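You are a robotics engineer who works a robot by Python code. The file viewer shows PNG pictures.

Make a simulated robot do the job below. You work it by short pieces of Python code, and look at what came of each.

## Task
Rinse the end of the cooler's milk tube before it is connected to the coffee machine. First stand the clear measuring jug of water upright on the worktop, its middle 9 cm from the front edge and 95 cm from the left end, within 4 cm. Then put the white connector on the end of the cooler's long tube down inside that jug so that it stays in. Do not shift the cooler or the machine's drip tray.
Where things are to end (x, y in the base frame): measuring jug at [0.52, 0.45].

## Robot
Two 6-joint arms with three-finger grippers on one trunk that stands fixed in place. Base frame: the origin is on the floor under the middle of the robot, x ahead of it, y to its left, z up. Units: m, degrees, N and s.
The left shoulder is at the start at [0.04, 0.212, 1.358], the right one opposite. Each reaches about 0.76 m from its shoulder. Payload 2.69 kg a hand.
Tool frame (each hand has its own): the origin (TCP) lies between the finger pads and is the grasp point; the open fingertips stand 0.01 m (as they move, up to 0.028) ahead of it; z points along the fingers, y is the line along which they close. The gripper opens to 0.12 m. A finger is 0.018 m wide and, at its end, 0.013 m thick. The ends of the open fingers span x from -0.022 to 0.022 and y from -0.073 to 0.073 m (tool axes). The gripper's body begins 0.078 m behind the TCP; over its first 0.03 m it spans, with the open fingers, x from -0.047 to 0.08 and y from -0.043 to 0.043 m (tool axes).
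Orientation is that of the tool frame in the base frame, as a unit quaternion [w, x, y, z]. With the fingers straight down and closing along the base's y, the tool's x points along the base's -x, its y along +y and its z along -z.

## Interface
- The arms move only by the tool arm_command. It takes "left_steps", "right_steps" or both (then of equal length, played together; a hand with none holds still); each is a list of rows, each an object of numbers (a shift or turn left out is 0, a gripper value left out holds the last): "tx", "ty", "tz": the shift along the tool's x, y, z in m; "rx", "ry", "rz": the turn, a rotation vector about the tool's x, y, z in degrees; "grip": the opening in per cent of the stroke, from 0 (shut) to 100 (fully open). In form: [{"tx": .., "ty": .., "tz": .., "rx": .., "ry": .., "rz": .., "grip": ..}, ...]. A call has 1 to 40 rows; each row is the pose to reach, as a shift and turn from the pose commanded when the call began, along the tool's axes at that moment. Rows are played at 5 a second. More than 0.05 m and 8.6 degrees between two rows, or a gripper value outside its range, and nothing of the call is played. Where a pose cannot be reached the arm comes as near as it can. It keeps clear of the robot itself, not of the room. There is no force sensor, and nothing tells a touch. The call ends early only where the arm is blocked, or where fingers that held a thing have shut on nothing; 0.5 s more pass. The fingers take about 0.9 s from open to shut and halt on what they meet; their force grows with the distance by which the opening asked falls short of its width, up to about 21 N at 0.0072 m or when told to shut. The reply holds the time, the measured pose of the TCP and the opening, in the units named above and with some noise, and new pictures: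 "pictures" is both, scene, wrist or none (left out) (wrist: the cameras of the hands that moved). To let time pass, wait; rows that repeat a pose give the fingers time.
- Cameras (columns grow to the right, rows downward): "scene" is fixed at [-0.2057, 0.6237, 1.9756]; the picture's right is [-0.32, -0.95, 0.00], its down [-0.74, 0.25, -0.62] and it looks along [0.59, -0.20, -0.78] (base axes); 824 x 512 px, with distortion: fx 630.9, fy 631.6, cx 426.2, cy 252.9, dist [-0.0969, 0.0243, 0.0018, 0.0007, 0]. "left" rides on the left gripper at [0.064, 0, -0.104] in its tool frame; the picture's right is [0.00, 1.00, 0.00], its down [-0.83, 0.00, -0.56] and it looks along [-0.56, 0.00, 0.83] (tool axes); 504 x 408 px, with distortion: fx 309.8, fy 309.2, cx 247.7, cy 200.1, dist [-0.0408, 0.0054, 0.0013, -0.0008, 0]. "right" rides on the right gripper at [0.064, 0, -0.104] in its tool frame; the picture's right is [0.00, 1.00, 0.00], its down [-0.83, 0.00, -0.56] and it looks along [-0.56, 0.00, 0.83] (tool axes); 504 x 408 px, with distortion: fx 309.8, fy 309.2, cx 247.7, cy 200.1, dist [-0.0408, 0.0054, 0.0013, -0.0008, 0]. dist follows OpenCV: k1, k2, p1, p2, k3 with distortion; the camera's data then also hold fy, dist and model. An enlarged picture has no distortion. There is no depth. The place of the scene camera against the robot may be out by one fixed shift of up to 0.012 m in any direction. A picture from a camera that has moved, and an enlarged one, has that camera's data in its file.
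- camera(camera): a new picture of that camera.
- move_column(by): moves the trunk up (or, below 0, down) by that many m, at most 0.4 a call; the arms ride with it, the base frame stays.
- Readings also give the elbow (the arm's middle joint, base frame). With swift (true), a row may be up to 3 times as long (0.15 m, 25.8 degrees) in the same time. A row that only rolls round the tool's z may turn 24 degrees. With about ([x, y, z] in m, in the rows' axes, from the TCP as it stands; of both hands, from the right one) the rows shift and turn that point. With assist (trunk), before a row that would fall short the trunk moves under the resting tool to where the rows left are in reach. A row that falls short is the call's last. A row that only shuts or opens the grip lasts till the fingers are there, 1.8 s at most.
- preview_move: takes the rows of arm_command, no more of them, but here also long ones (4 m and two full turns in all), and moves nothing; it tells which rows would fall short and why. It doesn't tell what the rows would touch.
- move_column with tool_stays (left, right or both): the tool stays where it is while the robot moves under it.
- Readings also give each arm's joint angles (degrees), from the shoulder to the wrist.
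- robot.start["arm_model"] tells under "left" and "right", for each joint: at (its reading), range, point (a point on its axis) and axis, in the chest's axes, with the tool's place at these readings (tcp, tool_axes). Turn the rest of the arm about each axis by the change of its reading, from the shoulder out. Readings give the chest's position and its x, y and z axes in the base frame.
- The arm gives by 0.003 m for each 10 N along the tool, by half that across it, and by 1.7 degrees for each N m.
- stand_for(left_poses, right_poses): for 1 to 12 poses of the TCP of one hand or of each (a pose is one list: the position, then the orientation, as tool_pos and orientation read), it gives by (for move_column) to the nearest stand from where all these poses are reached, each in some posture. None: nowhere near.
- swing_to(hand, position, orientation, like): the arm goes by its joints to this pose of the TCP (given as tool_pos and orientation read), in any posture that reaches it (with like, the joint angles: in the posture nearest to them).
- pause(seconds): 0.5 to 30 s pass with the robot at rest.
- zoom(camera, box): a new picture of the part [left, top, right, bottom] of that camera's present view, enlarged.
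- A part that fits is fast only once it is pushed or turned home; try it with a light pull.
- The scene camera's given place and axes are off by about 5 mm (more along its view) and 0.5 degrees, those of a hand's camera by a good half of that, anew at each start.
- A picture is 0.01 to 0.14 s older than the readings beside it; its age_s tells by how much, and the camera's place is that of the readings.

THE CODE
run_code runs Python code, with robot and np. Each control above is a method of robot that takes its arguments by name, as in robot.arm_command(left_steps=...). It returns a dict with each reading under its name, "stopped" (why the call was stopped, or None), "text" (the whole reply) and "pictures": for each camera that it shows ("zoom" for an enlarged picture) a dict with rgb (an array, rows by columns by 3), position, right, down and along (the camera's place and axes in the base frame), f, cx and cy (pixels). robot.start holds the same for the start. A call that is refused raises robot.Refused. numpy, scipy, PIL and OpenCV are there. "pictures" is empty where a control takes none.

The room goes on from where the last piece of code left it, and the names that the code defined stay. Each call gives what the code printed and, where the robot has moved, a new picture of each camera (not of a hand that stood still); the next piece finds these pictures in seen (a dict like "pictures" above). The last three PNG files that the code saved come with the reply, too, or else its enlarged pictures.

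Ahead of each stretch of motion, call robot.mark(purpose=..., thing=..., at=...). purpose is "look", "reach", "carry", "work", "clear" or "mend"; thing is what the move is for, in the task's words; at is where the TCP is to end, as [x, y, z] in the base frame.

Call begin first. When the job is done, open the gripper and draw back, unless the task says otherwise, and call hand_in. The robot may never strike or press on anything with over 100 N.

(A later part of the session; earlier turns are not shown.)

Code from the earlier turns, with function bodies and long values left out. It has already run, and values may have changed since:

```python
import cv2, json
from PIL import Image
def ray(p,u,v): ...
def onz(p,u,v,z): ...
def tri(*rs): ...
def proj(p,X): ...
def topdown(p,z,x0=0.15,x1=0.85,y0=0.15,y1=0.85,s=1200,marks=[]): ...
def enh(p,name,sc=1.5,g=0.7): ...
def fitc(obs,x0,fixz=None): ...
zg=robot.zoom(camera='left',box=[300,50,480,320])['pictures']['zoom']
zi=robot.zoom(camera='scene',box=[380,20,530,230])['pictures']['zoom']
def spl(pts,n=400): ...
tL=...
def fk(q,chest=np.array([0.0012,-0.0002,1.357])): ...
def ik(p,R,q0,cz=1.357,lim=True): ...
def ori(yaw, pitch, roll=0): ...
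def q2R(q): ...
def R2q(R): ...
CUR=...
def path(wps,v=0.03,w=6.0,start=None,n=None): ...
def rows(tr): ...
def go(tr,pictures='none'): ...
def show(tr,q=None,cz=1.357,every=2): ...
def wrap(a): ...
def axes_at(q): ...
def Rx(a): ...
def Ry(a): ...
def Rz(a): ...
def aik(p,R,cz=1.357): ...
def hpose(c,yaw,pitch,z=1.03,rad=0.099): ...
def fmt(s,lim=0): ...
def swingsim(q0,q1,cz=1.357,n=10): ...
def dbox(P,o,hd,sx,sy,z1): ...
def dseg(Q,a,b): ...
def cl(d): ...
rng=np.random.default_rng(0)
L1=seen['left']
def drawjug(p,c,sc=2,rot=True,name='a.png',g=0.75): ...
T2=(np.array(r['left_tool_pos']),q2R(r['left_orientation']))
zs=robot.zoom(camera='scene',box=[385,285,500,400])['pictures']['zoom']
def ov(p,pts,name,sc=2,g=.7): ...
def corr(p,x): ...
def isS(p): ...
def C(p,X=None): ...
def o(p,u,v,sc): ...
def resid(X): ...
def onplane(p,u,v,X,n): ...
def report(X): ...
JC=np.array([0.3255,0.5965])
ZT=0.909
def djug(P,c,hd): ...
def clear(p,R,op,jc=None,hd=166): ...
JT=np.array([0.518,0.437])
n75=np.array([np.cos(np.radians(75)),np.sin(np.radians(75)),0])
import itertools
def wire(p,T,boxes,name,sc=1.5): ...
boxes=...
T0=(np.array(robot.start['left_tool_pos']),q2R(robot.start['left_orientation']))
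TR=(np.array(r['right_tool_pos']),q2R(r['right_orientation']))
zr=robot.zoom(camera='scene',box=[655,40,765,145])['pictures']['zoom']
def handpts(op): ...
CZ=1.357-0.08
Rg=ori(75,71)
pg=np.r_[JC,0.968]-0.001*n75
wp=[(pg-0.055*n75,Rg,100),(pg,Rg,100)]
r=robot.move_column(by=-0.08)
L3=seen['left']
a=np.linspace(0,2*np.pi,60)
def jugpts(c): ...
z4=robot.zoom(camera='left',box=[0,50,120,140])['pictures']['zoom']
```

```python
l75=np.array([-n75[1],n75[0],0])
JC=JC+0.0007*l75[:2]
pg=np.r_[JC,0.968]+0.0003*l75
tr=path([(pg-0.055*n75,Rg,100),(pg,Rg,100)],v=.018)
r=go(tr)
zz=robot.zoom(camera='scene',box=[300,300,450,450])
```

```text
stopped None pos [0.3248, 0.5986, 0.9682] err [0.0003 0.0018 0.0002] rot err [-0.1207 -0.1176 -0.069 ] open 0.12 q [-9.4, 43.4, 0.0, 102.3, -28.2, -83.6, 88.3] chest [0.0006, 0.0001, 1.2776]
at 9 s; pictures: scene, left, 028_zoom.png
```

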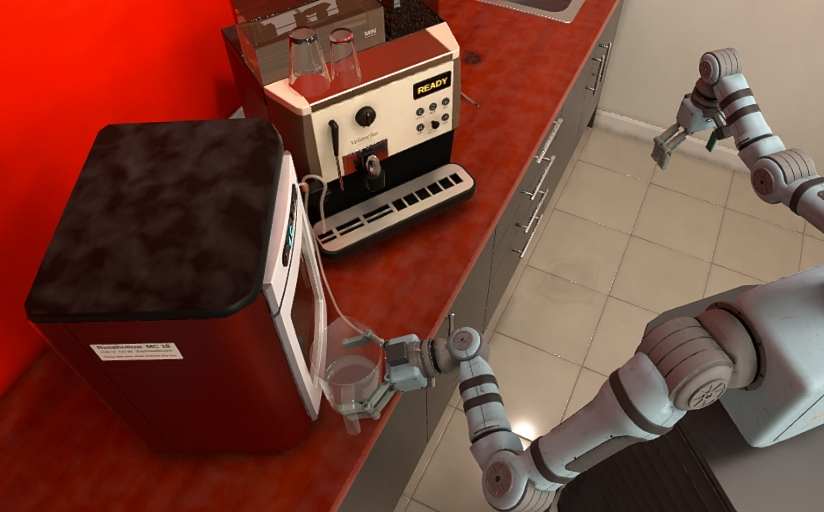

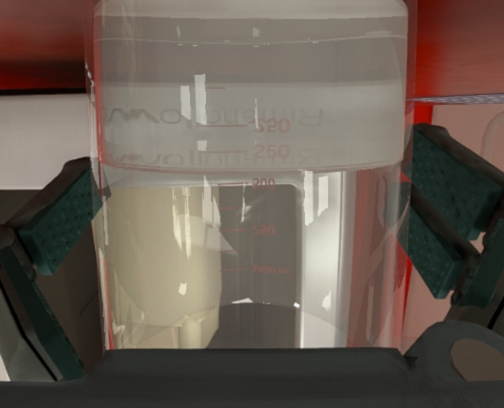

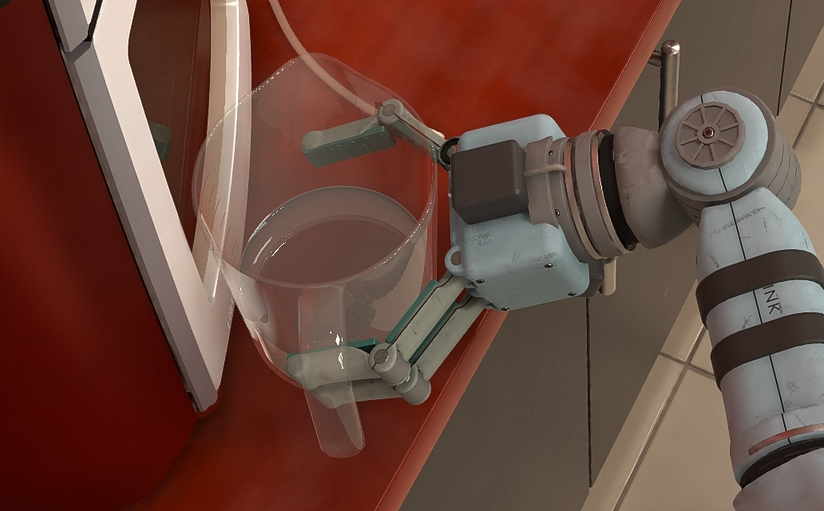

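```python
L4=seen['left']
r=go([(CUR['p'],CUR['R'],78)])
zz=robot.zoom(camera='scene',box=[300,300,450,450])
RT=ori(87,71);pT=np.r_[JT,0.968]
wp=[(pg+[0.002,-0.012,0.028],Rg,78),(np.array([0.37,0.545,1.012]),ori(77,71),78),(np.array([0.47,0.465,1.012]),ori(84,71),78),(pT+[-0.003,0.002,0.018],RT,78)]
tr=path(wp,v=.018)
for p,R,g in tr: print(p,fmt(aik(p,R,CZ))[:45])
print(robot.preview_move(left_steps=rows(tr))['text'])
```

```text
stopped None pos [0.3251, 0.5985, 0.9686] err [0.0006 0.0017 0.0006] rot err [-0.0061 -0.1136  0.0406] open 0.1149 q [-9.4, 43.4, 0.0, 102.3, -28.2, -83.6, 88.3] chest [0.0005, -0.0002, 1.2776]
[0.3245 0.5963 0.9698] dn- [-10, 44, 103, -28, -84, 88] m30 | dn+ [-
[0.3246 0.5946 0.9753] dn- [-10, 44, 104, -28, -85, 88] m29 | dn+ [-
[0.3251 0.5917 0.984 ] dn- [-10, 45, 106, -27, -87, 87] m27 | dn+ [-
[0.326  0.5869 0.9935] dn- [-10, 46, 109, -26, -89, 86] m25 | dn+ [-
[0.3294 0.5795 1.0002] dn- [-8, 44, 110, -27, -91, 84] m23 | dn+ [-8
[0.34   0.569  1.0061] dn- [-4, 41, 110, -29, -92, 80] m22 | dn+ [-4
[0.3544 0.5575 1.0102] dn- [0, 36, 109, -33, -93, 75] m22 | dn+ [0, 
[0.3686 0.5462 1.012 ] dn- [4, 32, 107, -37, -92, 71] m22 | dn+ [4, 
[0.3809 0.5356 1.012 ] dn- [8, 27, 104, -41, -92, 69] m23 | dn+ [8, 
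[0.3934 0.5248 1.012 ] dn- [11, 24, 102, -45, -91, 67] m23 | dn+ [11
[0.4062 0.5139 1.012 ] dn- [14, 20, 98, -49, -90, 67] m24 | dn+ [14,
[0.4192 0.5032 1.012 ] dn- [18, 17, 95, -52, -90, 66] m25 | dn+ [18,
[0.4322 0.4927 1.012 ] dn- [21, 14, 91, -56, -89, 67] m25 | dn+ [21,
[0.4452 0.4826 1.012 ] dn- [24, 11, 86, -58, -89, 68] m26 | dn+ [24,
[0.4581 0.4731 1.012 ] dn- [27, 9, 81, -61, -89, 70] m26 | dn+ [27, 
[0.4709 0.4644 1.012 ] dn- [31, 7, 76, -63, -89, 72] m26 | dn+ [31, 
[0.4837 0.4564 1.0085] dn- [34, 5, 70, -65, -88, 75] m26 | dn+ [34, 
[0.495  0.4498 1.0016] dn- [37, 4, 63, -67, -87, 79] m27 | dn+ [37, 
[0.5037 0.4449 0.9949] dn- [40, 3, 56, -68, -87, 83] m26 | dn+ [40, 
[0.51   0.4416 0.9899] dn- [42, 3, 50, -69, -86, 86] m25 | dn+ [42, 
[0.5137 0.4396 0.987 ] dn- [44, 2, 47, -69, -86, 88] m25 | dn+ [44, 
[0.515 0.439 0.986] dn- [44, 2, 45, -69, -86, 89] m25 | dn+ [44, 
every row is in reach
at 10 s; pictures: scene, left, 031_zoom.png
```

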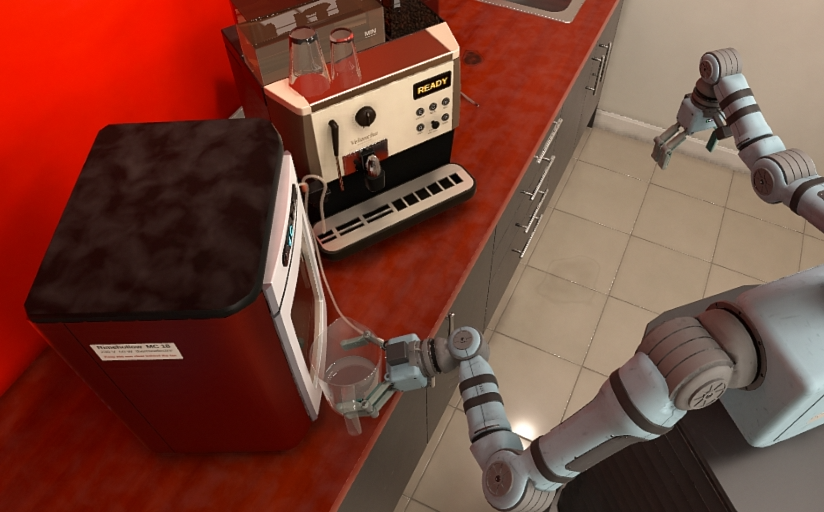

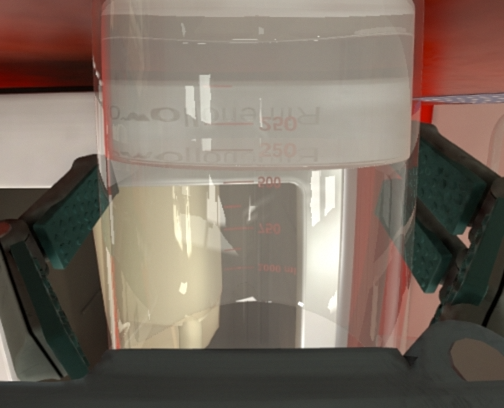

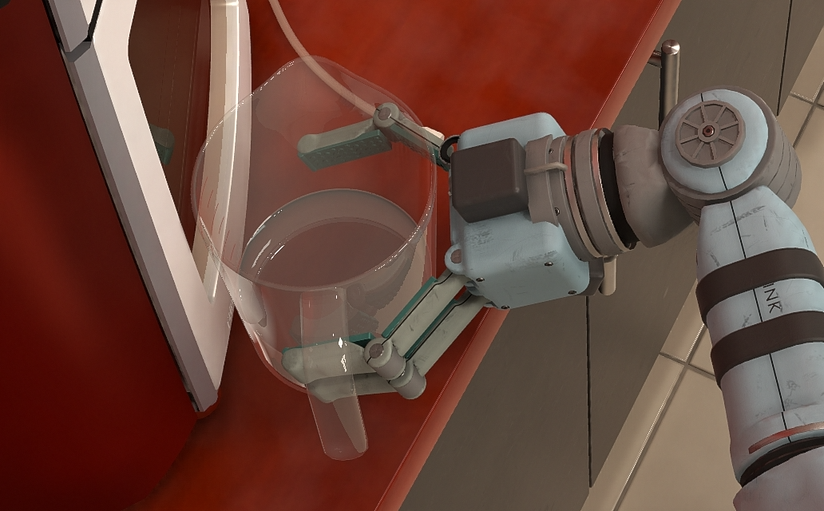

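```python
L5=seen['left']
robot.mark(purpose='carry',thing='measuring jug',at=[float(x) for x in pT])
tr1=path([(pg+[0.002,-0.012,0.03],Rg,78)],v=.012)
r=go(tr1,'wrist')
L6=r['pictures']['left']
ov(L5,None,'a.png',2);ov(L6,None,'b.png',2)
```

```text
stopped None pos [0.3269, 0.5875, 0.9978] err [ 0.0004  0.0027 -0.0002] rot err [-0.0466 -0.0608 -0.0162] open 0.1149 q [-9.1, 45.7, 0.0, 109.1, -25.7, -90.0, 85.5] chest [0.0015, 0.0019, 1.278]
at 11 s; pictures: scene, left, a.png, b.png
```

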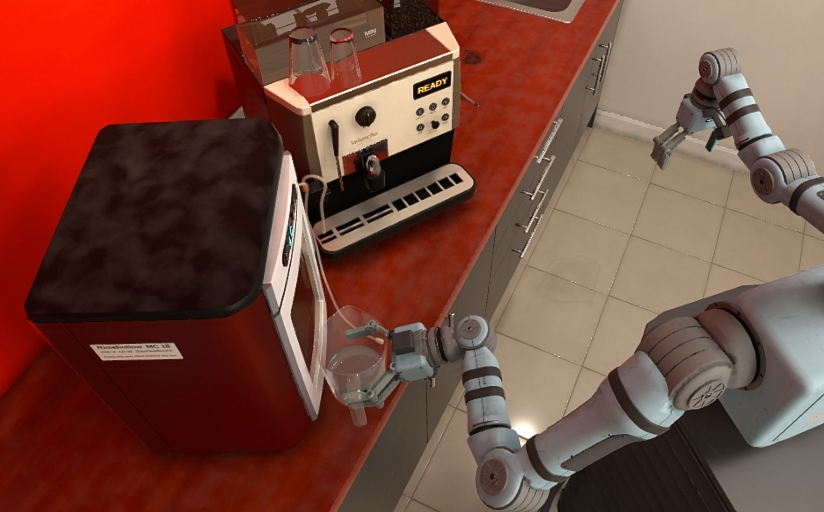

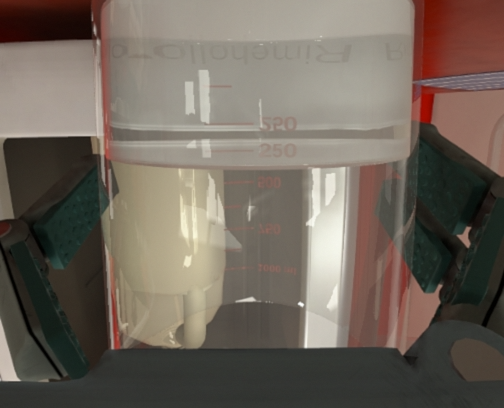

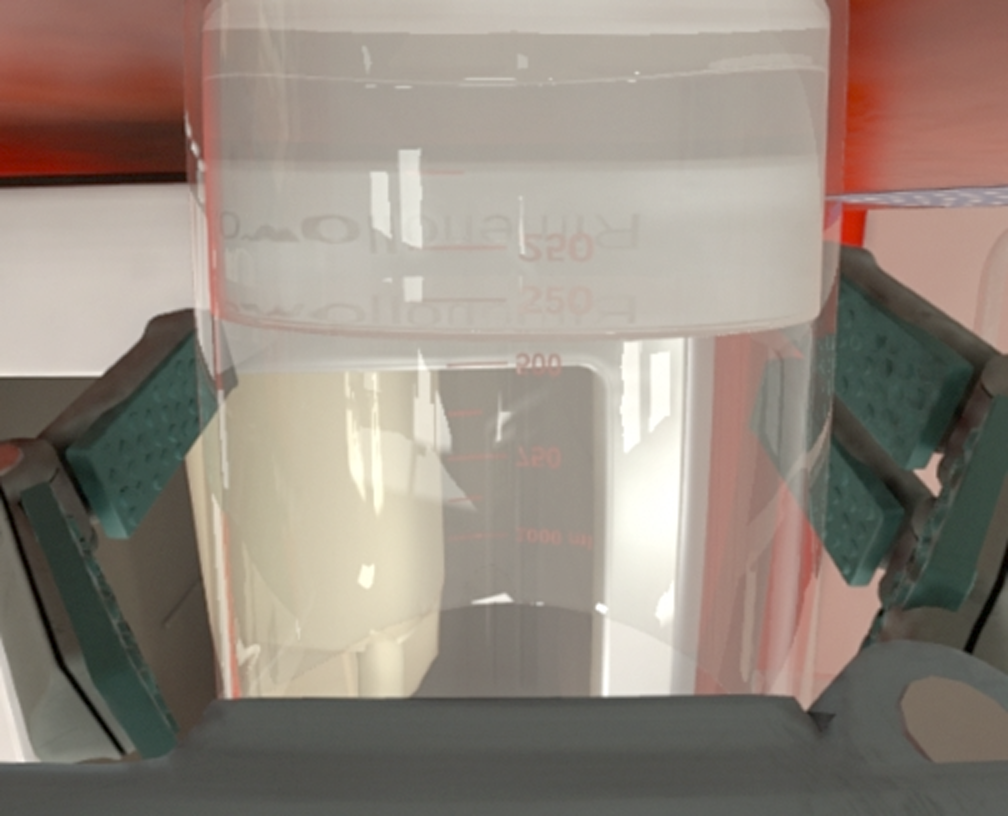

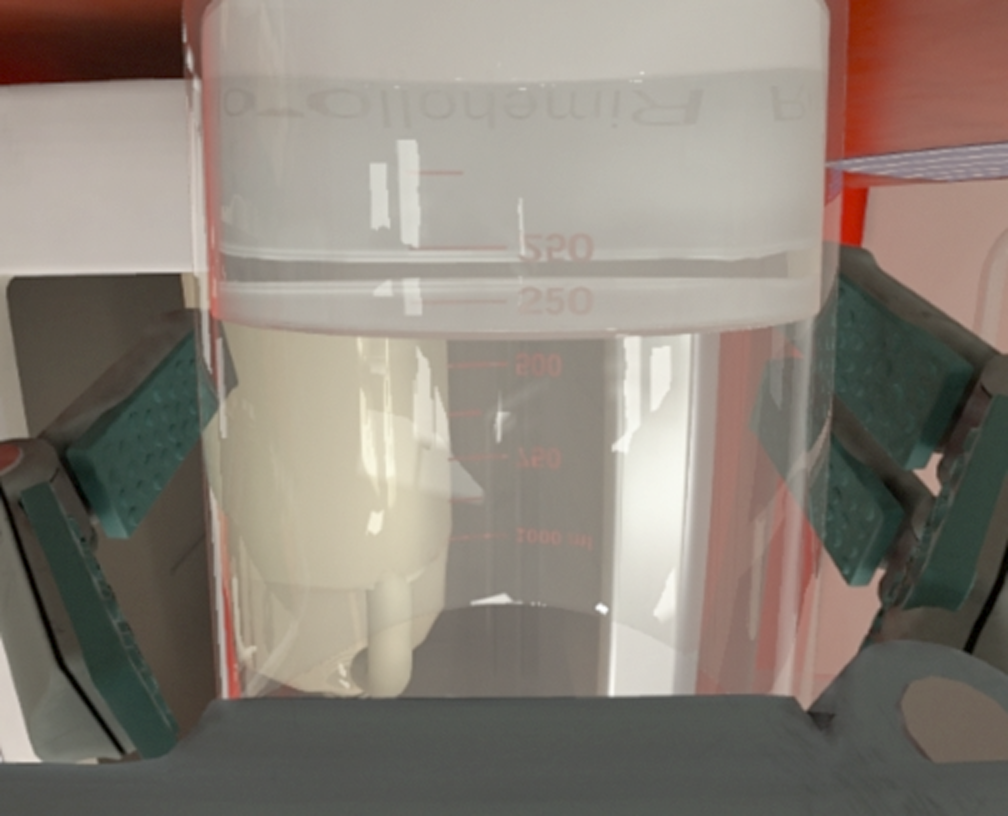

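```python
pT=np.r_[JT,0.9678]
wp=[(np.array([0.375,0.54,1.008]),ori(77,71),78),(np.array([0.47,0.465,1.008]),ori(84,71),78),(pT+[-0.004,0.003,0.018],RT,78),(pT,RT,78)]
tr=path(wp,v=.017);print(len(tr))
r=go(tr)
zz=robot.zoom(camera='scene',box=[330,200,480,340])
```

```text
22
stopped None pos [0.5194, 0.4368, 0.9689] err [ 0.0014 -0.0002  0.0011] rot err [ 0.1109 -0.0804 -0.2408] open 0.1149 q [47.2, 1.8, 0.0, 35.3, -70.5, -83.2, 95.7] chest [-0.0002, 0.0009, 1.2767]
at 16 s; pictures: scene, left, 037_zoom.png
```

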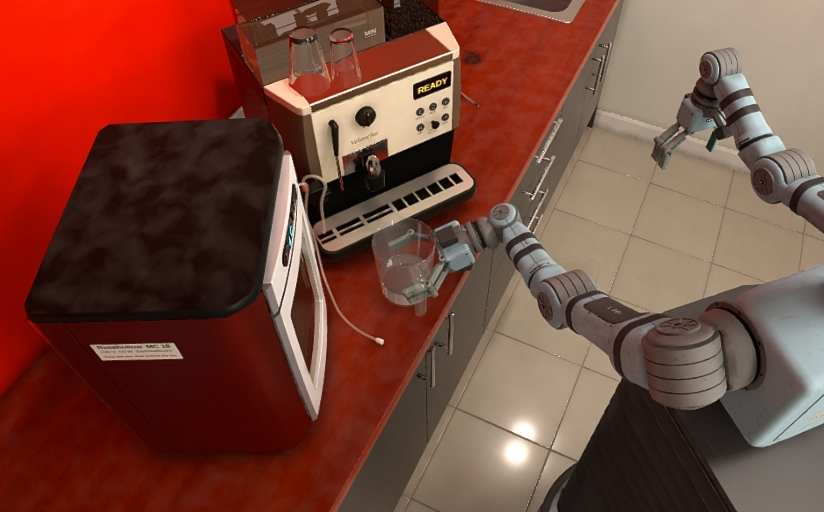

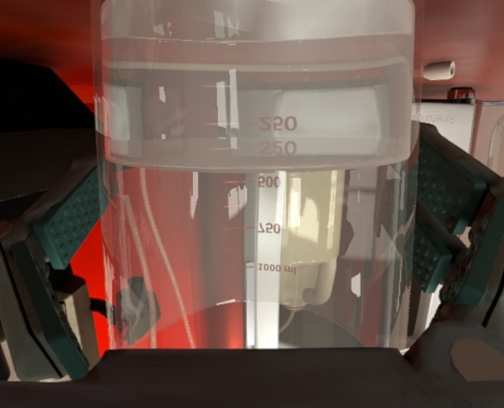

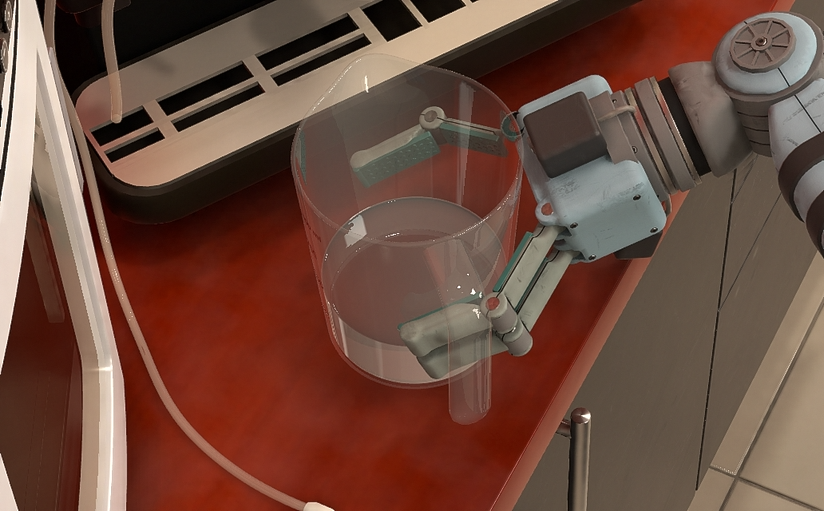

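```python
L7=seen['left'];S7=seen['scene']
z7=robot.zoom(camera='left',box=[400,40,490,110])['pictures']['zoom']
z8=robot.zoom(camera='scene',box=[305,260,400,355])['pictures']['zoom']
ov(z7,None,'a.png',2);ov(z8,None,'b.png',1.5)
tL1=spl([(597,0),(597,60),(590,125),(568,175),(530,222),(503,280),(490,340),(487,400),(497,470),(520,530),(540,600),(553,680),(565,750),(595,805),(630,821),(660,821)])/2.5-.3
tL3=spl([(635,400),(580,432),(500,478),(420,518),(330,537),(200,541),(80,543),(0,556)])/2-.25
for nm,P_,T_ in (('L1',L1,tL1),('L3',z4,tL3)):
    rS=[ray(C(P_),*q) for q in T_];print(nm)
    for q in spl(tL[:-1],27):
        rr=ray(C(zg),*(q-.25));c=[tri(rr,s_) for s_ in rS]
        e=np.array([a[1][0] if a[0][2]>0.89 else 1 for a in c]);i=e.argmin()
        if e[i]<.002: print(q.round(),c[i][0],round(e[i],4),i,onz(C(zg),*(q-.25),.912))
```

```text
L1
[230.  36.] [0.4006 0.5149 0.9576] 0.0002 0 [0.4093 0.5265 0.912 ]
[239.  47.] [0.4182 0.5334 0.9261] 0.0004 0 [0.421  0.5375 0.912 ]
[248.  59.] [0.4384 0.5543 0.8914] 0.0007 1 [0.4329 0.5488 0.912 ]
[255.  71.] [0.4527 0.565  0.8902] 0.001 16 [0.4462 0.5589 0.912 ]
[261.  85.] [0.467  0.5739 0.8921] 0.0004 31 [0.4609 0.5677 0.912 ]
[265.  98.] [0.481  0.5801 0.8986] 0.0 47 [0.4767 0.5755 0.912 ]
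[268. 113.] [0.497  0.5859 0.9016] 0.0001 61 [0.4933 0.582  0.912 ]
[269. 127.] [0.3964 0.4789 1.2036] 0.0001 394 [0.5108 0.5861 0.912 ]
[267. 141.] [0.4043 0.4798 1.2032] 0.0 385 [0.5288 0.5876 0.912 ]
[266. 156.] [0.5532 0.5933 0.9   ] 0.0 98 [0.5477 0.5888 0.912 ]
[265. 170.] [0.5748 0.5967 0.8971] 0.0 109 [0.5672 0.5911 0.912 ]
[264. 184.] [0.4395 0.4897 1.1849] 0.0 338 [0.5877 0.5945 0.912 ]
[265. 199.] [0.4862 0.5162 1.1221] 0.0 256 [0.6089 0.5986 0.912 ]
[266. 213.] [0.6213 0.5979 0.9274] 0.0 149 [0.6311 0.6041 0.912 ]
[269. 228.] [0.5474 0.5457 1.0704] 0.0 223 [0.6539 0.6119 0.912 ]
[273. 241.] [0.5786 0.5625 1.049 ] 0.0 216 [0.6769 0.6226 0.912 ]
[281. 254.] [0.7048 0.6404 0.904 ] 0.0 168 [0.6988 0.6367 0.912 ]
[290. 265.] [0.6057 0.583  1.0535] 0.0 230 [0.7189 0.6538 0.912 ]
[300. 275.] [0.6073 0.5889 1.0683] 0.0001 243 [0.7381 0.6729 0.912 ]
[311. 285.] [0.5983 0.5881 1.0938] 0.0 262 [0.7574 0.6929 0.912 ]
[321. 295.] [0.5781 0.5783 1.1305] 0.0 290 [0.7782 0.7127 0.912 ]
[329. 307.] [0.5489 0.5601 1.175 ] 0.0 331 [0.802  0.7316 0.912 ]
[337. 319.] [0.5565 0.5655 1.1802] 0.0 337 [0.8288 0.7502 0.912 ]
[344. 332.] [0.5684 0.5734 1.1818] 0.0 339 [0.8573 0.7693 0.912 ]
[352. 344.] [0.5751 0.5788 1.1876] 0.0 345 [0.8855 0.7901 0.912 ]
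[362. 354.] [0.5749 0.5815 1.1976] 0.0 355 [0.9103 0.8137 0.912 ]
[375. 361.] [-1.4679 -0.8752  2.8928] 0.0 106 [0.9282 0.8409 0.912 ]
L3
[230.  36.] [0.4086 0.5251 0.917 ] 0.0003 0 [0.4093 0.5265 0.912 ]
[239.  47.] [0.4206 0.5371 0.9135] 0.0 3 [0.421  0.5375 0.912 ]
[248.  59.] [0.4333 0.5493 0.9104] 0.0 12 [0.4329 0.5488 0.912 ]
[255.  71.] [0.4471 0.5599 0.9086] 0.0 35 [0.4462 0.5589 0.912 ]
[261.  85.] [0.462  0.5689 0.9084] 0.0 71 [0.4609 0.5677 0.912 ]
[265.  98.] [0.4776 0.5764 0.9093] 0.0 115 [0.4767 0.5755 0.912 ]
[268. 113.] [0.494  0.5827 0.9101] 0.0 164 [0.4933 0.582  0.912 ]
[269. 127.] [0.5117 0.587  0.9096] 0.0 222 [0.5108 0.5861 0.912 ]
[267. 141.] [0.5304 0.5891 0.9082] 0.0 293 [0.5288 0.5876 0.912 ]
[266. 156.] [0.5498 0.5906 0.9074] 0.0 366 [0.5477 0.5888 0.912 ]
at 16 s; pictures: a.png, b.png
```

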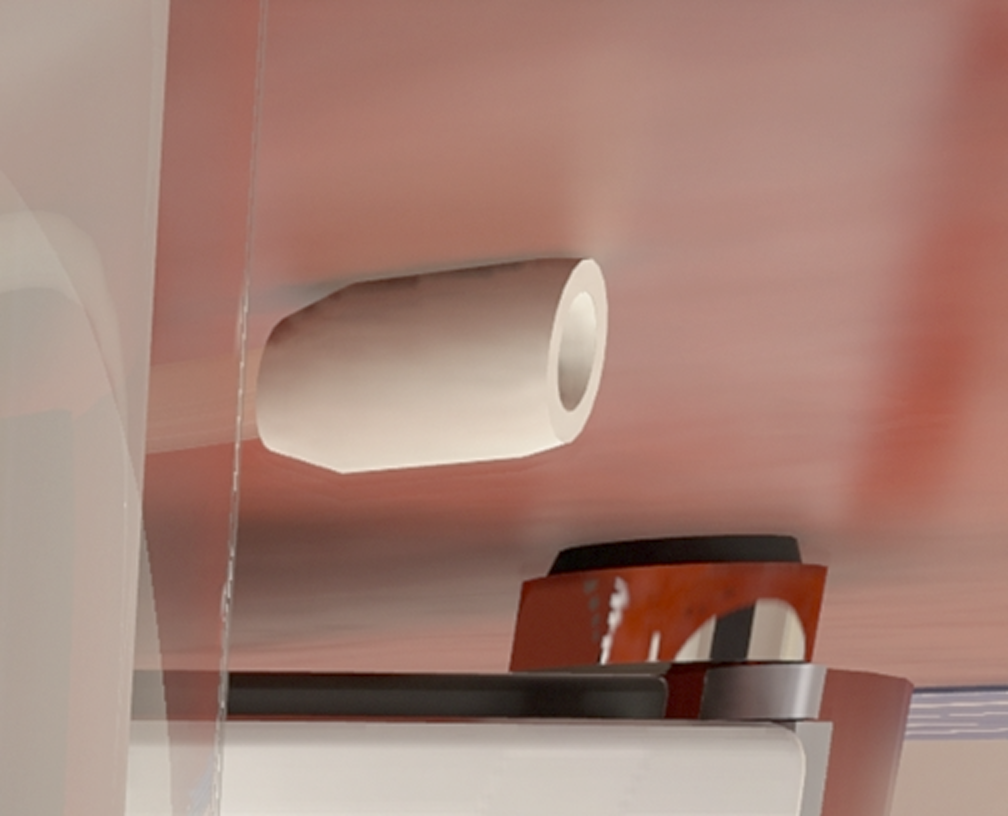

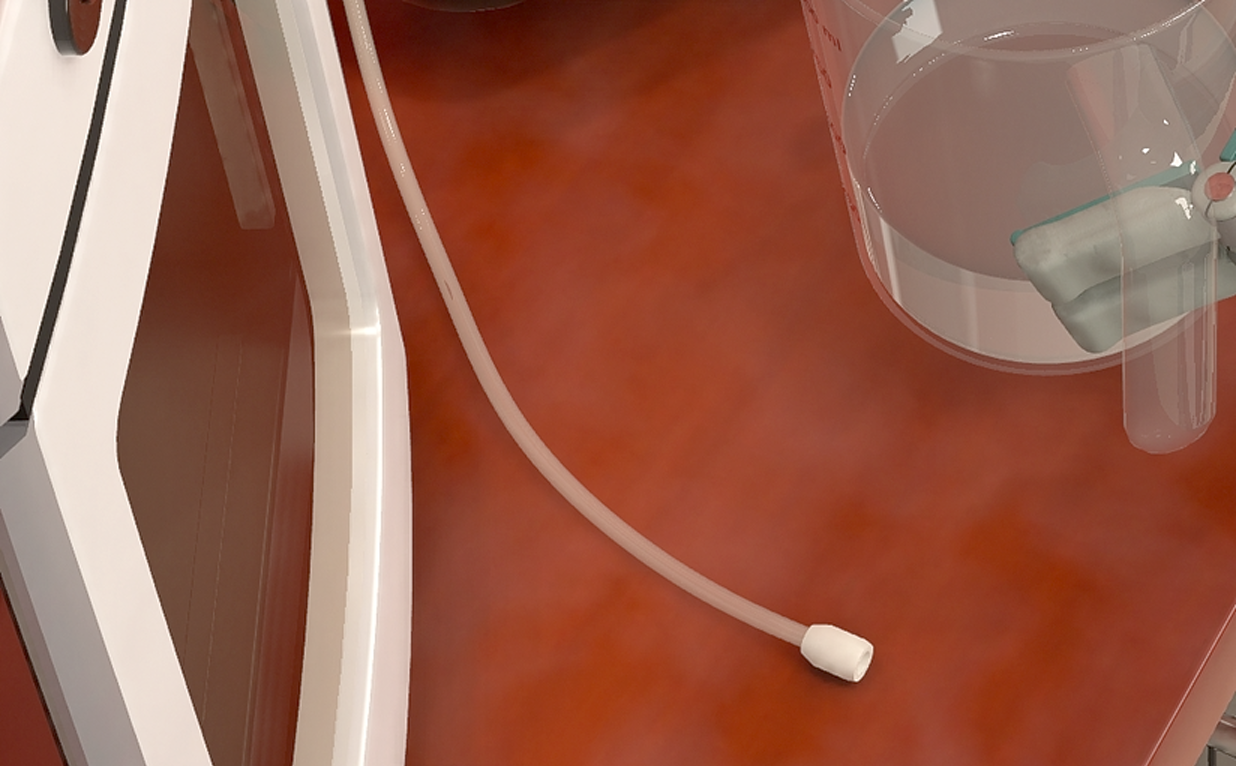

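```python
mouth,e=tri(ray(C(z4),634/2-.25,288/2-.25),ray(C(z7),577/2-.25,351/2-.25),ray(C(z8),863/1.5,662/1.5));print(mouth,e)
print(tri(ray(C(z4),634/2-.25,288/2-.25),ray(C(z7),577/2-.25,351/2-.25)))
for p_,w in ((z4,168/2),(z7,192/2),(z8,46/1.5),(z8,22/1.5)):
    d=(mouth-p_['position'])@p_['along'];print(w/p_['f']*d)
tS8=spl([(835,653),(803,636),(740,604),(670,568),(600,517),(545,462),(500,396),(465,325),(432,245)],17)/1.5
TP=np.array([onz(C(z8),*q,.911) for q in tS8]);print(TP)
TL=np.array([onz(C(zg),*(q-.25),.911) for q in spl(tL[:6],41)]);sL=np.r_[0,np.cumsum(np.linalg.norm(np.diff(TL,axis=0),axis=1))]
def tubeat(d):
    p=np.array([np.interp(d,sL,TL[:,k]) for k in range(3)]);t=np.array([np.interp(d+.012,sL,TL[:,k])-np.interp(d-.012,sL,TL[:,k]) for k in range(2)])
    return p,np.degrees(np.arctan2(t[1],t[0]))
JN=np.array([0.518,0.4355])
for d in (0.035,0.05,0.065):
    P_,h=tubeat(d)
    for pitch in (0,4,8):
        R=ori(h,pitch);p=np.r_[P_[:2],.909+.022*np.sin(np.radians(pitch))]-0.028*R[:,2]
        print(d,P_,round(h),pitch,cl(clear(p,R,.025,JN,178)))
        for cz in (1.277,1.22,1.16): print('     ',cz,fmt(aik(p,R,cz))[:45])
```

```text
[0.4017 0.5175 0.9142] [0.0024405606032048633, 0.0018516739311324746, 0.0020903287504607107]
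(array([0.4004, 0.5166, 0.9139]), [0.0017635943775931784, 0.0017635943775927516])
0.011725535585438492
0.010756878185919045
0.010981191937127982
0.005251874404713383
[[0.4104 0.5234 0.911 ]
 [0.4176 0.5296 0.911 ]
 [0.4247 0.5358 0.911 ]
 [0.4317 0.5422 0.911 ]
 [0.4388 0.5487 0.911 ]
 [0.4462 0.5549 0.911 ]
 [0.4542 0.5606 0.911 ]
 [0.4628 0.5658 0.911 ]
 [0.4719 0.5706 0.911 ]
 [0.4814 0.5748 0.911 ]
 [0.4914 0.5783 0.911 ]
 [0.5019 0.581  0.911 ]
 [0.5128 0.5831 0.911 ]
 [0.5238 0.5847 0.911 ]
 [0.5351 0.5859 0.911 ]
 [0.5465 0.587  0.911 ]
 [0.5581 0.5879 0.911 ]]
0.035 [0.4351 0.5507 0.911 ] 40 0 cool 0.026 jug 0.042 hnd 0.049 top 0.001 tray 0.141 mach 0.160
      1.277 dn- [61, 40, 20, 18, -88, 3] m18
      1.22 dn- [60, 42, 36, 20, -102, 6] m13
      1.16 dn- [66, 43, 39, 17, -111, 5] m4
0.035 [0.4351 0.5507 0.911 ] 40 4 cool 0.032 jug 0.042 hnd 0.042 top 0.001 tray 0.148 mach 0.167
      1.277 dn- [48, 42, 42, 26, -94, 10] m21 | dn+ [48, 
      1.22 dn- [51, 44, 50, 27, -104, 11] m11 | dn+ [51,
      1.16 dn- [58, 45, 52, 24, -112, 10] m2 | dn+ [58, 
0.035 [0.4351 0.5507 0.911 ] 40 8 cool 0.039 jug 0.042 hnd 0.036 top 0.001 tray 0.156 mach 0.173
      1.277 dn- [40, 44, 54, 31, -94, 15] m21 | dn+ [40, 
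      1.22 dn- [44, 47, 60, 31, -103, 16] m11 | dn+ [44,
      1.16 dn- [52, 48, 62, 29, -112, 15] m2 | dn+ [52, 
0.05 [0.4471 0.5597 0.911 ] 34 0 cool 0.012 jug 0.043 hnd 0.058 top 0.001 tray 0.130 mach 0.149
      1.277 
      1.22 
      1.16 dn- [81, 41, 14, 6, -97, -6] m11
0.05 [0.4471 0.5597 0.911 ] 34 4 cool 0.018 jug 0.043 hnd 0.052 top 0.001 tray 0.138 mach 0.156
      1.277 dn- [58, 41, 26, 20, -86, -2] m23
      1.22 dn- [58, 43, 38, 21, -99, 1] m16
      1.16 dn- [65, 44, 41, 18, -108, 0] m7 | up- [-65, 
0.05 [0.4471 0.5597 0.911 ] 34 8 cool 0.024 jug 0.043 hnd 0.047 top 0.001 tray 0.144 mach 0.163
      1.277 dn- [46, 43, 44, 28, -90, 4] m24
      1.22 dn- [50, 45, 51, 28, -100, 6] m14
      1.16 dn- [57, 46, 54, 25, -109, 5] m6 | up- [-58, 
0.065 [0.4599 0.5674 0.911 ] 29 0 cool 0.000 jug 0.044 hnd 0.067 top 0.001 tray 0.119 mach 0.136
      1.277 
      1.22 
      1.16 
0.065 [0.4599 0.5674 0.911 ] 29 4 cool 0.006 jug 0.044 hnd 0.062 top 0.001 tray 0.128 mach 0.143
      1.277 
      1.22 
      1.16 dn- [76, 41, 23, 10, -98, -10] m16
0.065 [0.4599 0.5674 0.911 ] 29 8 cool 0.011 jug 0.044 hnd 0.057 top 0.001 tray 0.132 mach 0.150
      1.277 dn- [56, 41, 29, 22, -84, -7] m26
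      1.22 dn- [57, 43, 40, 23, -95, -4] m19
      1.16 dn- [64, 44, 43, 20, -104, -4] m10 | up- [-64
at 16 s; pictures: none, as the robot has not moved
```

```python
def intool(p,T,u,v,x):
    P=onplane(C(p),u,v,T[0]+x*T[1][:,0],T[1][:,0]);return (P-T[0])@T[1]
print('pivot',intool(zs,T2,688/1.5,390/1.5,-.030),'knuckle',intool(zs,T2,551/1.5,607/1.5,-.023),'knuckle1',intool(zs,T2,524/1.5,107/1.5,-.010))
print('R pivot',intool(zr,TR,572/1.5,452/1.5,.030),'knuckle',intool(zr,TR,389/1.5,604/1.5,.023))
def depth(yaw,pitch,cz):
    R=ori(yaw,pitch);best=None;u=np.array([np.cos(np.radians(yaw)),np.sin(np.radians(yaw))]);HP=handpts(.025)@R.T
    for off in np.arange(-.015,.03,.005):
        for h in np.arange(.1,.03,-.005):
            p=np.r_[JN+off*u,1.054-h]-0.023*R[:,2];P=HP+p
            low=P[P[:,2]<1.054]
            if min(djug(P,JN,178))>.007 and (np.linalg.norm(low[:,:2]-JN,axis=1)<.058).all():
                if best is None or h>best[0]+1e-6: best=(h,off,p)
                break
    return best,R
for yaw in (35,55,75):
    for pitch in (5,15,25,35):
        b,R=depth(yaw,pitch,1.277)
        print(yaw,pitch,'h %.3f off %.3f'%b[:2],[ (cz,round(aik(b[2],R,cz).get('dn-',(0,-99))[1]),round(aik(np.r_[JN,1.10],R,cz).get('dn-',(0,-99))[1])) for cz in (1.277,1.36)])
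```

```text
pivot [-0.03    0.0341 -0.0843] knuckle [-0.023   0.073  -0.0404] knuckle1 [-0.01   -0.0734 -0.0406]
R pivot [ 0.03    0.0441 -0.0906] knuckle [ 0.023   0.0789 -0.0426]
35 5 h 0.095 off 0.010 [(1.277, 18, -1), (1.36, -99, 9)]
35 15 h 0.080 off 0.015 [(1.277, 14, -2), (1.36, 29, 9)]
35 25 h 0.055 off 0.015 [(1.277, 13, 1), (1.36, 28, 13)]
35 35 h 0.040 off 0.020 [(1.277, 18, 6), (1.36, 32, 19)]
55 5 h 0.095 off 0.010 [(1.277, 18, -1), (1.36, -99, 9)]
55 15 h 0.080 off 0.015 [(1.277, 13, -3), (1.36, 28, 8)]
55 25 h 0.055 off 0.015 [(1.277, 10, -1), (1.36, 24, 10)]
55 35 h 0.040 off 0.015 [(1.277, 12, 3), (1.36, 26, 14)]
75 5 h 0.095 off 0.010 [(1.277, 18, 0), (1.36, -99, 9)]
75 15 h 0.085 off 0.010 [(1.277, 12, -2), (1.36, 28, 7)]
75 25 h 0.055 off 0.010 [(1.277, 8, -2), (1.36, 22, 8)]
75 35 h 0.045 off 0.020 [(1.277, 11, 2), (1.36, 24, 11)]
at 16 s; pictures: none, as the robot has not moved
```

```python
from scipy.optimize import minimize
GP,gh=tubeat(0.036);GP=GP+[0.0005,-0.0015,0]
Rt=ori(41,1.0);pt=np.r_[GP[:2],0.9085]-0.028*Rt[:,2];pret=pt+[-0.004,-0.004,0.04]
n87=np.array([np.cos(np.radians(87)),np.sin(np.radians(87)),0])
def mk(x):
    return path([(pT-0.055*n87+[0,0,.008],RT,100),(x[0:3],ori(x[3]*300,x[4]*300),60),(x[5:8],ori(x[8]*300,x[9]*300),22),(pret,Rt,20)],start=(pT,RT,100),v=.03,w=7)
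def ev(tr):
    c=[min(clear(p,R,max(tr[max(i-2,0)][2],g)*.0012,JN,178).values()) for i,(p,R,g) in enumerate(tr)]
    m=[aik(p,R,CZ).get('dn-',(np.zeros(7)+90,-30)) for p,R,g in tr]
    return np.array(c),np.array([min(a[1],75-a[0][1]) for a in m])
def cost(x):
    tr=mk(x);c,m=ev(tr);P=np.array([t[0] for t in tr]);far=(np.linalg.norm(P-pT,axis=1)>.07)&(np.linalg.norm(P-pret,axis=1)>.02)
    return np.linalg.norm(np.diff(P,axis=0),axis=1).sum()+20*max(0,.024-c[far].min())+.02*max(0,4-m.min())
best=[]
for x0 in ([.45,.36,1.06,70/300,50/300,.39,.46,1.09,50/300,30/300],[.43,.345,1.0,70/300,50/300,.355,.45,1.0,50/300,22/300]):
    x=np.array(x0);c0=cost(x)
    for it in range(120):
        y=x+rng.normal(size=10)*0.012*(rng.random(10)<.5);c1=cost(y)
        if c1<c0: x,c0=y,c1
    print(c0,x[:3],x[3:5]*300,x[5:8],x[8:]*300);best.append((c0,x))
x=min(best,key=lambda a:a[0])[1];tr=mk(x)
for p,R,g in tr: print(p,round(g),fmt(aik(p,R,CZ),-20)[:42],cl(clear(p,R,g*.0012,JN,178)))
print(robot.preview_move(left_steps=rows(tr))['text'])
```

```text
0.49124656780658965 [0.464  0.3396 1.0751] [64.3579 64.811 ] [0.4383 0.4814 1.1135] [44.7288 54.4188]
0.4176417832372925 [0.4483 0.3411 0.9901] [74.1268 57.2655] [0.3523 0.4345 0.9801] [41.2226 29.2421]
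[0.518  0.4336 0.9682] 100 dn- [47, 2, 36, -70, -84, 95] m24 | dn+ [4 cool 0.161 jug 0.004 hnd 0.015 top 0.016 tray 0.046 mach 0.077
[0.5179 0.4234 0.9694] 100 dn- [47, 0, 37, -71, -85, 95] m23 | dn+ [4 cool 0.170 jug 0.004 hnd 0.015 top 0.017 tray 0.048 mach 0.079
[0.5173 0.4076 0.9714] 100 dn- [46, -1, 38, -72, -86, 95] m21 | dn+ [ cool 0.186 jug 0.005 hnd 0.016 top 0.020 tray 0.052 mach 0.083
[0.5159 0.3886 0.9744] 100 dn- [46, -4, 40, -74, -88, 94] m19 | dn+ [ cool 0.204 jug 0.011 hnd 0.025 top 0.029 tray 0.058 mach 0.088
[0.508  0.3698 0.9792] 91 dn- [41, -6, 50, -74, -90, 88] m17 | dn+ [ cool 0.219 jug 0.016 hnd 0.037 top 0.045 tray 0.074 mach 0.104
[0.4816 0.3516 0.9857] 77 dn- [31, -8, 74, -71, -91, 73] m14 | dn+ [ cool 0.233 jug 0.017 hnd 0.041 top 0.051 tray 0.112 mach 0.141
[0.4532 0.3415 0.9899] 63 dn- [23, -10, 94, -65, -92, 59] m13 | dn+  cool 0.242 jug 0.029 hnd 0.045 top 0.060 tray 0.148 mach 0.177
[0.4335 0.3432 0.9898] 56 dn- [18, -8, 105, -58, -94, 51] m14 | dn+  cool 0.240 jug 0.037 hnd 0.044 top 0.060 tray 0.170 mach 0.200
[0.4135 0.3517 0.9886] 50 dn- [14, -3, 115, -47, -98, 44] m16 | dn+  cool 0.233 jug 0.043 hnd 0.039 top 0.059 tray 0.191 mach 0.221
[0.394  0.3652 0.9869] 44 dn- [10, 6, 124, -33, -104, 41] m10 | dn+  cool 0.223 jug 0.050 hnd 0.037 top 0.058 tray 0.210 mach 0.241
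[0.3766 0.3823 0.9848] 38 dn- [6, 19, 129, -15, -109, 46] m5 | dn+ [ cool 0.210 jug 0.059 hnd 0.039 top 0.058 tray 0.227 mach 0.258
[0.3629 0.4012 0.9828] 32 dn- [2, 36, 131, 7, -108, 57] m6 | dn+ [2, cool 0.195 jug 0.068 hnd 0.036 top 0.055 tray 0.240 mach 0.272
[0.3544 0.4206 0.9811] 26 dn- [-2, 51, 129, 25, -100, 66] m14 | dn+  cool 0.181 jug 0.075 hnd 0.032 top 0.050 tray 0.248 mach 0.280
[0.3525 0.4391 0.9799] 22 dn- [-4, 62, 124, 38, -92, 68] m19 | dn+ [ cool 0.165 jug 0.079 hnd 0.032 top 0.043 tray 0.249 mach 0.280
[0.3584 0.4589 0.9789] 21 dn- [-2, 66, 116, 47, -88, 63] m26 | dn+ [ cool 0.146 jug 0.076 hnd 0.029 top 0.037 tray 0.241 mach 0.273
[0.3713 0.4809 0.9781] 21 dn- [7, 62, 104, 51, -93, 51] m22 | dn+ [7 cool 0.123 jug 0.059 hnd 0.027 top 0.036 tray 0.226 mach 0.258
[0.389  0.503  0.9774] 21 dn- [20, 55, 90, 48, -100, 37] m15 | dn+ [ cool 0.098 jug 0.045 hnd 0.025 top 0.037 tray 0.206 mach 0.230
[0.4062 0.5212 0.977 ] 20 dn- [32, 50, 74, 41, -104, 26] m10 | dn+ [ cool 0.071 jug 0.040 hnd 0.028 top 0.038 tray 0.187 mach 0.203
[0.42   0.5346 0.9767] 20 dn- [42, 46, 59, 33, -105, 18] m10 | dn+ [ cool 0.050 jug 0.040 hnd 0.033 top 0.039 tray 0.172 mach 0.182
[0.4289 0.5428 0.9765] 20 dn- [50, 43, 47, 27, -103, 12] m12 | dn+ [ cool 0.037 jug 0.040 hnd 0.042 top 0.040 tray 0.162 mach 0.169
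[0.432  0.5455 0.9765] 20 dn- [53, 43, 42, 24, -101, 10] m13 | dn+ [ cool 0.033 jug 0.040 hnd 0.045 top 0.040 tray 0.159 mach 0.165
every row is in reach
at 16 s; pictures: scene
```

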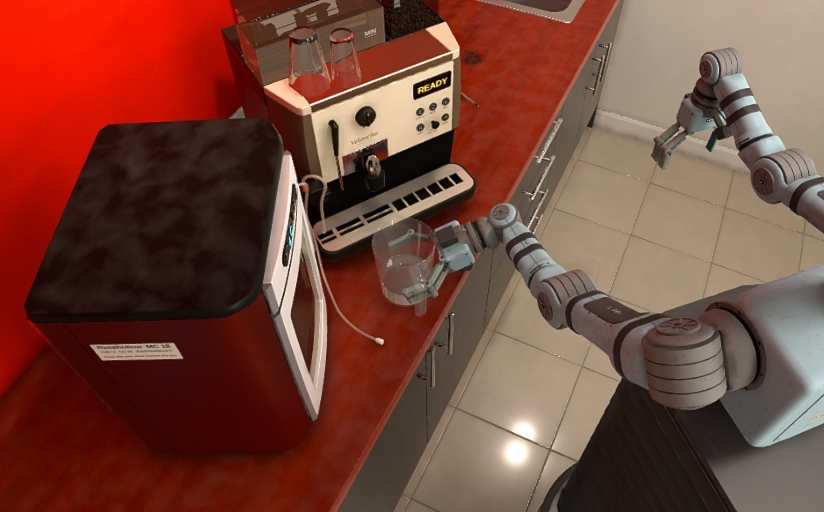

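```python
pb=pT-0.065*n87+[0,0,.008]
robot.mark(purpose='clear',thing='measuring jug',at=[float(v) for v in pb])
tr=[(pT,RT,100)]+path([(pb,RT,100)],start=(pT,RT,100),v=.022)
r=go(tr,'wrist');L8=r['pictures']['left']
assert r['stopped'] is None
robot.mark(purpose='reach',thing="white connector on the cooler's long tube",at=[float(v) for v in pt])
tr=path([((.448,.338,.99),ori(74,57),60),((.350,.434,.982),ori(42,29),22),(pret,Rt,18)],v=.032,w=7)
c,m=ev(tr);print(c.round(3),m.min());assert c[2:].min()>.018 and m.min()>2
r=go(tr)
ov(C(L8),jugpts(JN),'a.png',2)
```

```text
stopped None pos [0.514, 0.3722, 0.9758] err [-0.0006  0.0001  0.    ] rot err [ 0.1109 -0.0804 -0.2408] open 0.12 q [45.5, -5.5, 0.0, 39.9, -75.0, -89.6, 94.6] chest [0.0, 0.0008, 1.2766]
[0.022 0.023 0.027 0.032 0.039 0.043 0.045 0.043 0.046 0.04  0.035 0.032
 0.03  0.029 0.024 0.029 0.032 0.038 0.033] 4.7533719126500955
stopped None pos [0.4333, 0.5448, 0.977] err [ 0.0013 -0.0007  0.0005] rot err [-0.6691  0.1385 -0.1464] open 0.0224 q [54.5, 42.5, 0.0, 40.2, 24.0, -100.8, 9.2] chest [0.0002, 0.001, 1.2766]
at 23 s; pictures: scene, left, a.png
```

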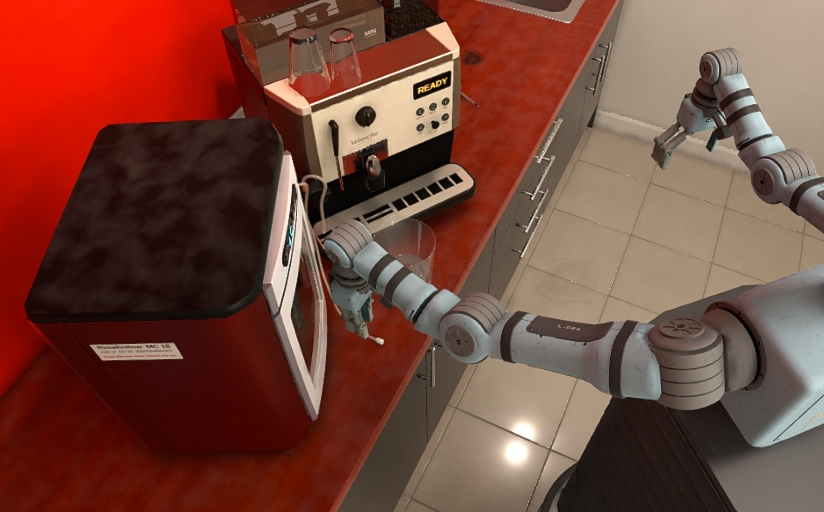

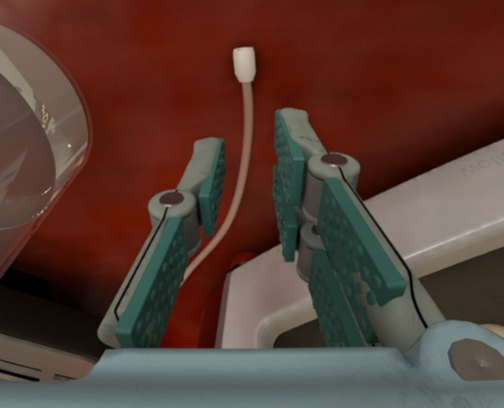

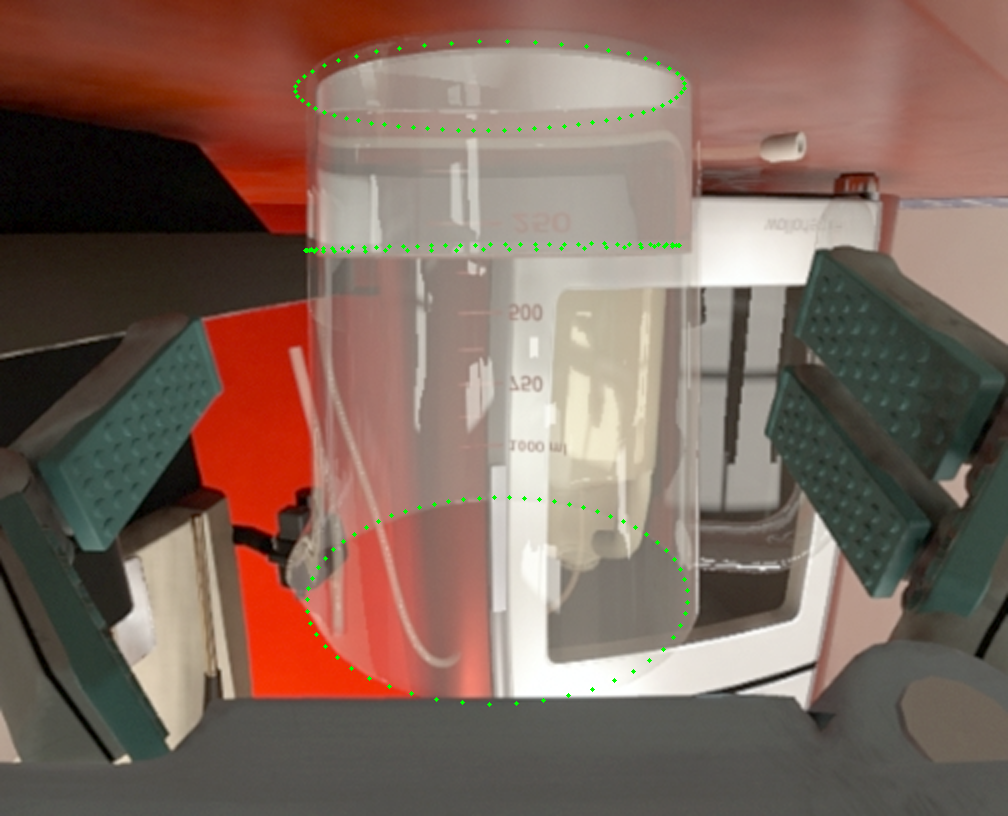

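```python
L9=seen['left'];T9=(np.array(r['left_tool_pos']),q2R(r['left_orientation']))
JN=np.array([0.5155,0.4356])
z9=robot.zoom(camera='left',box=[170,30,330,230])['pictures']['zoom']
z10=robot.zoom(camera='scene',box=[280,210,410,355])['pictures']['zoom']
ov(C(z9),np.r_[[mouth,GP],TL[::3]],'a.png',2);ov(z10,None,'b.png',1.5)
```

```text
at 23 s; pictures: a.png, b.png
```

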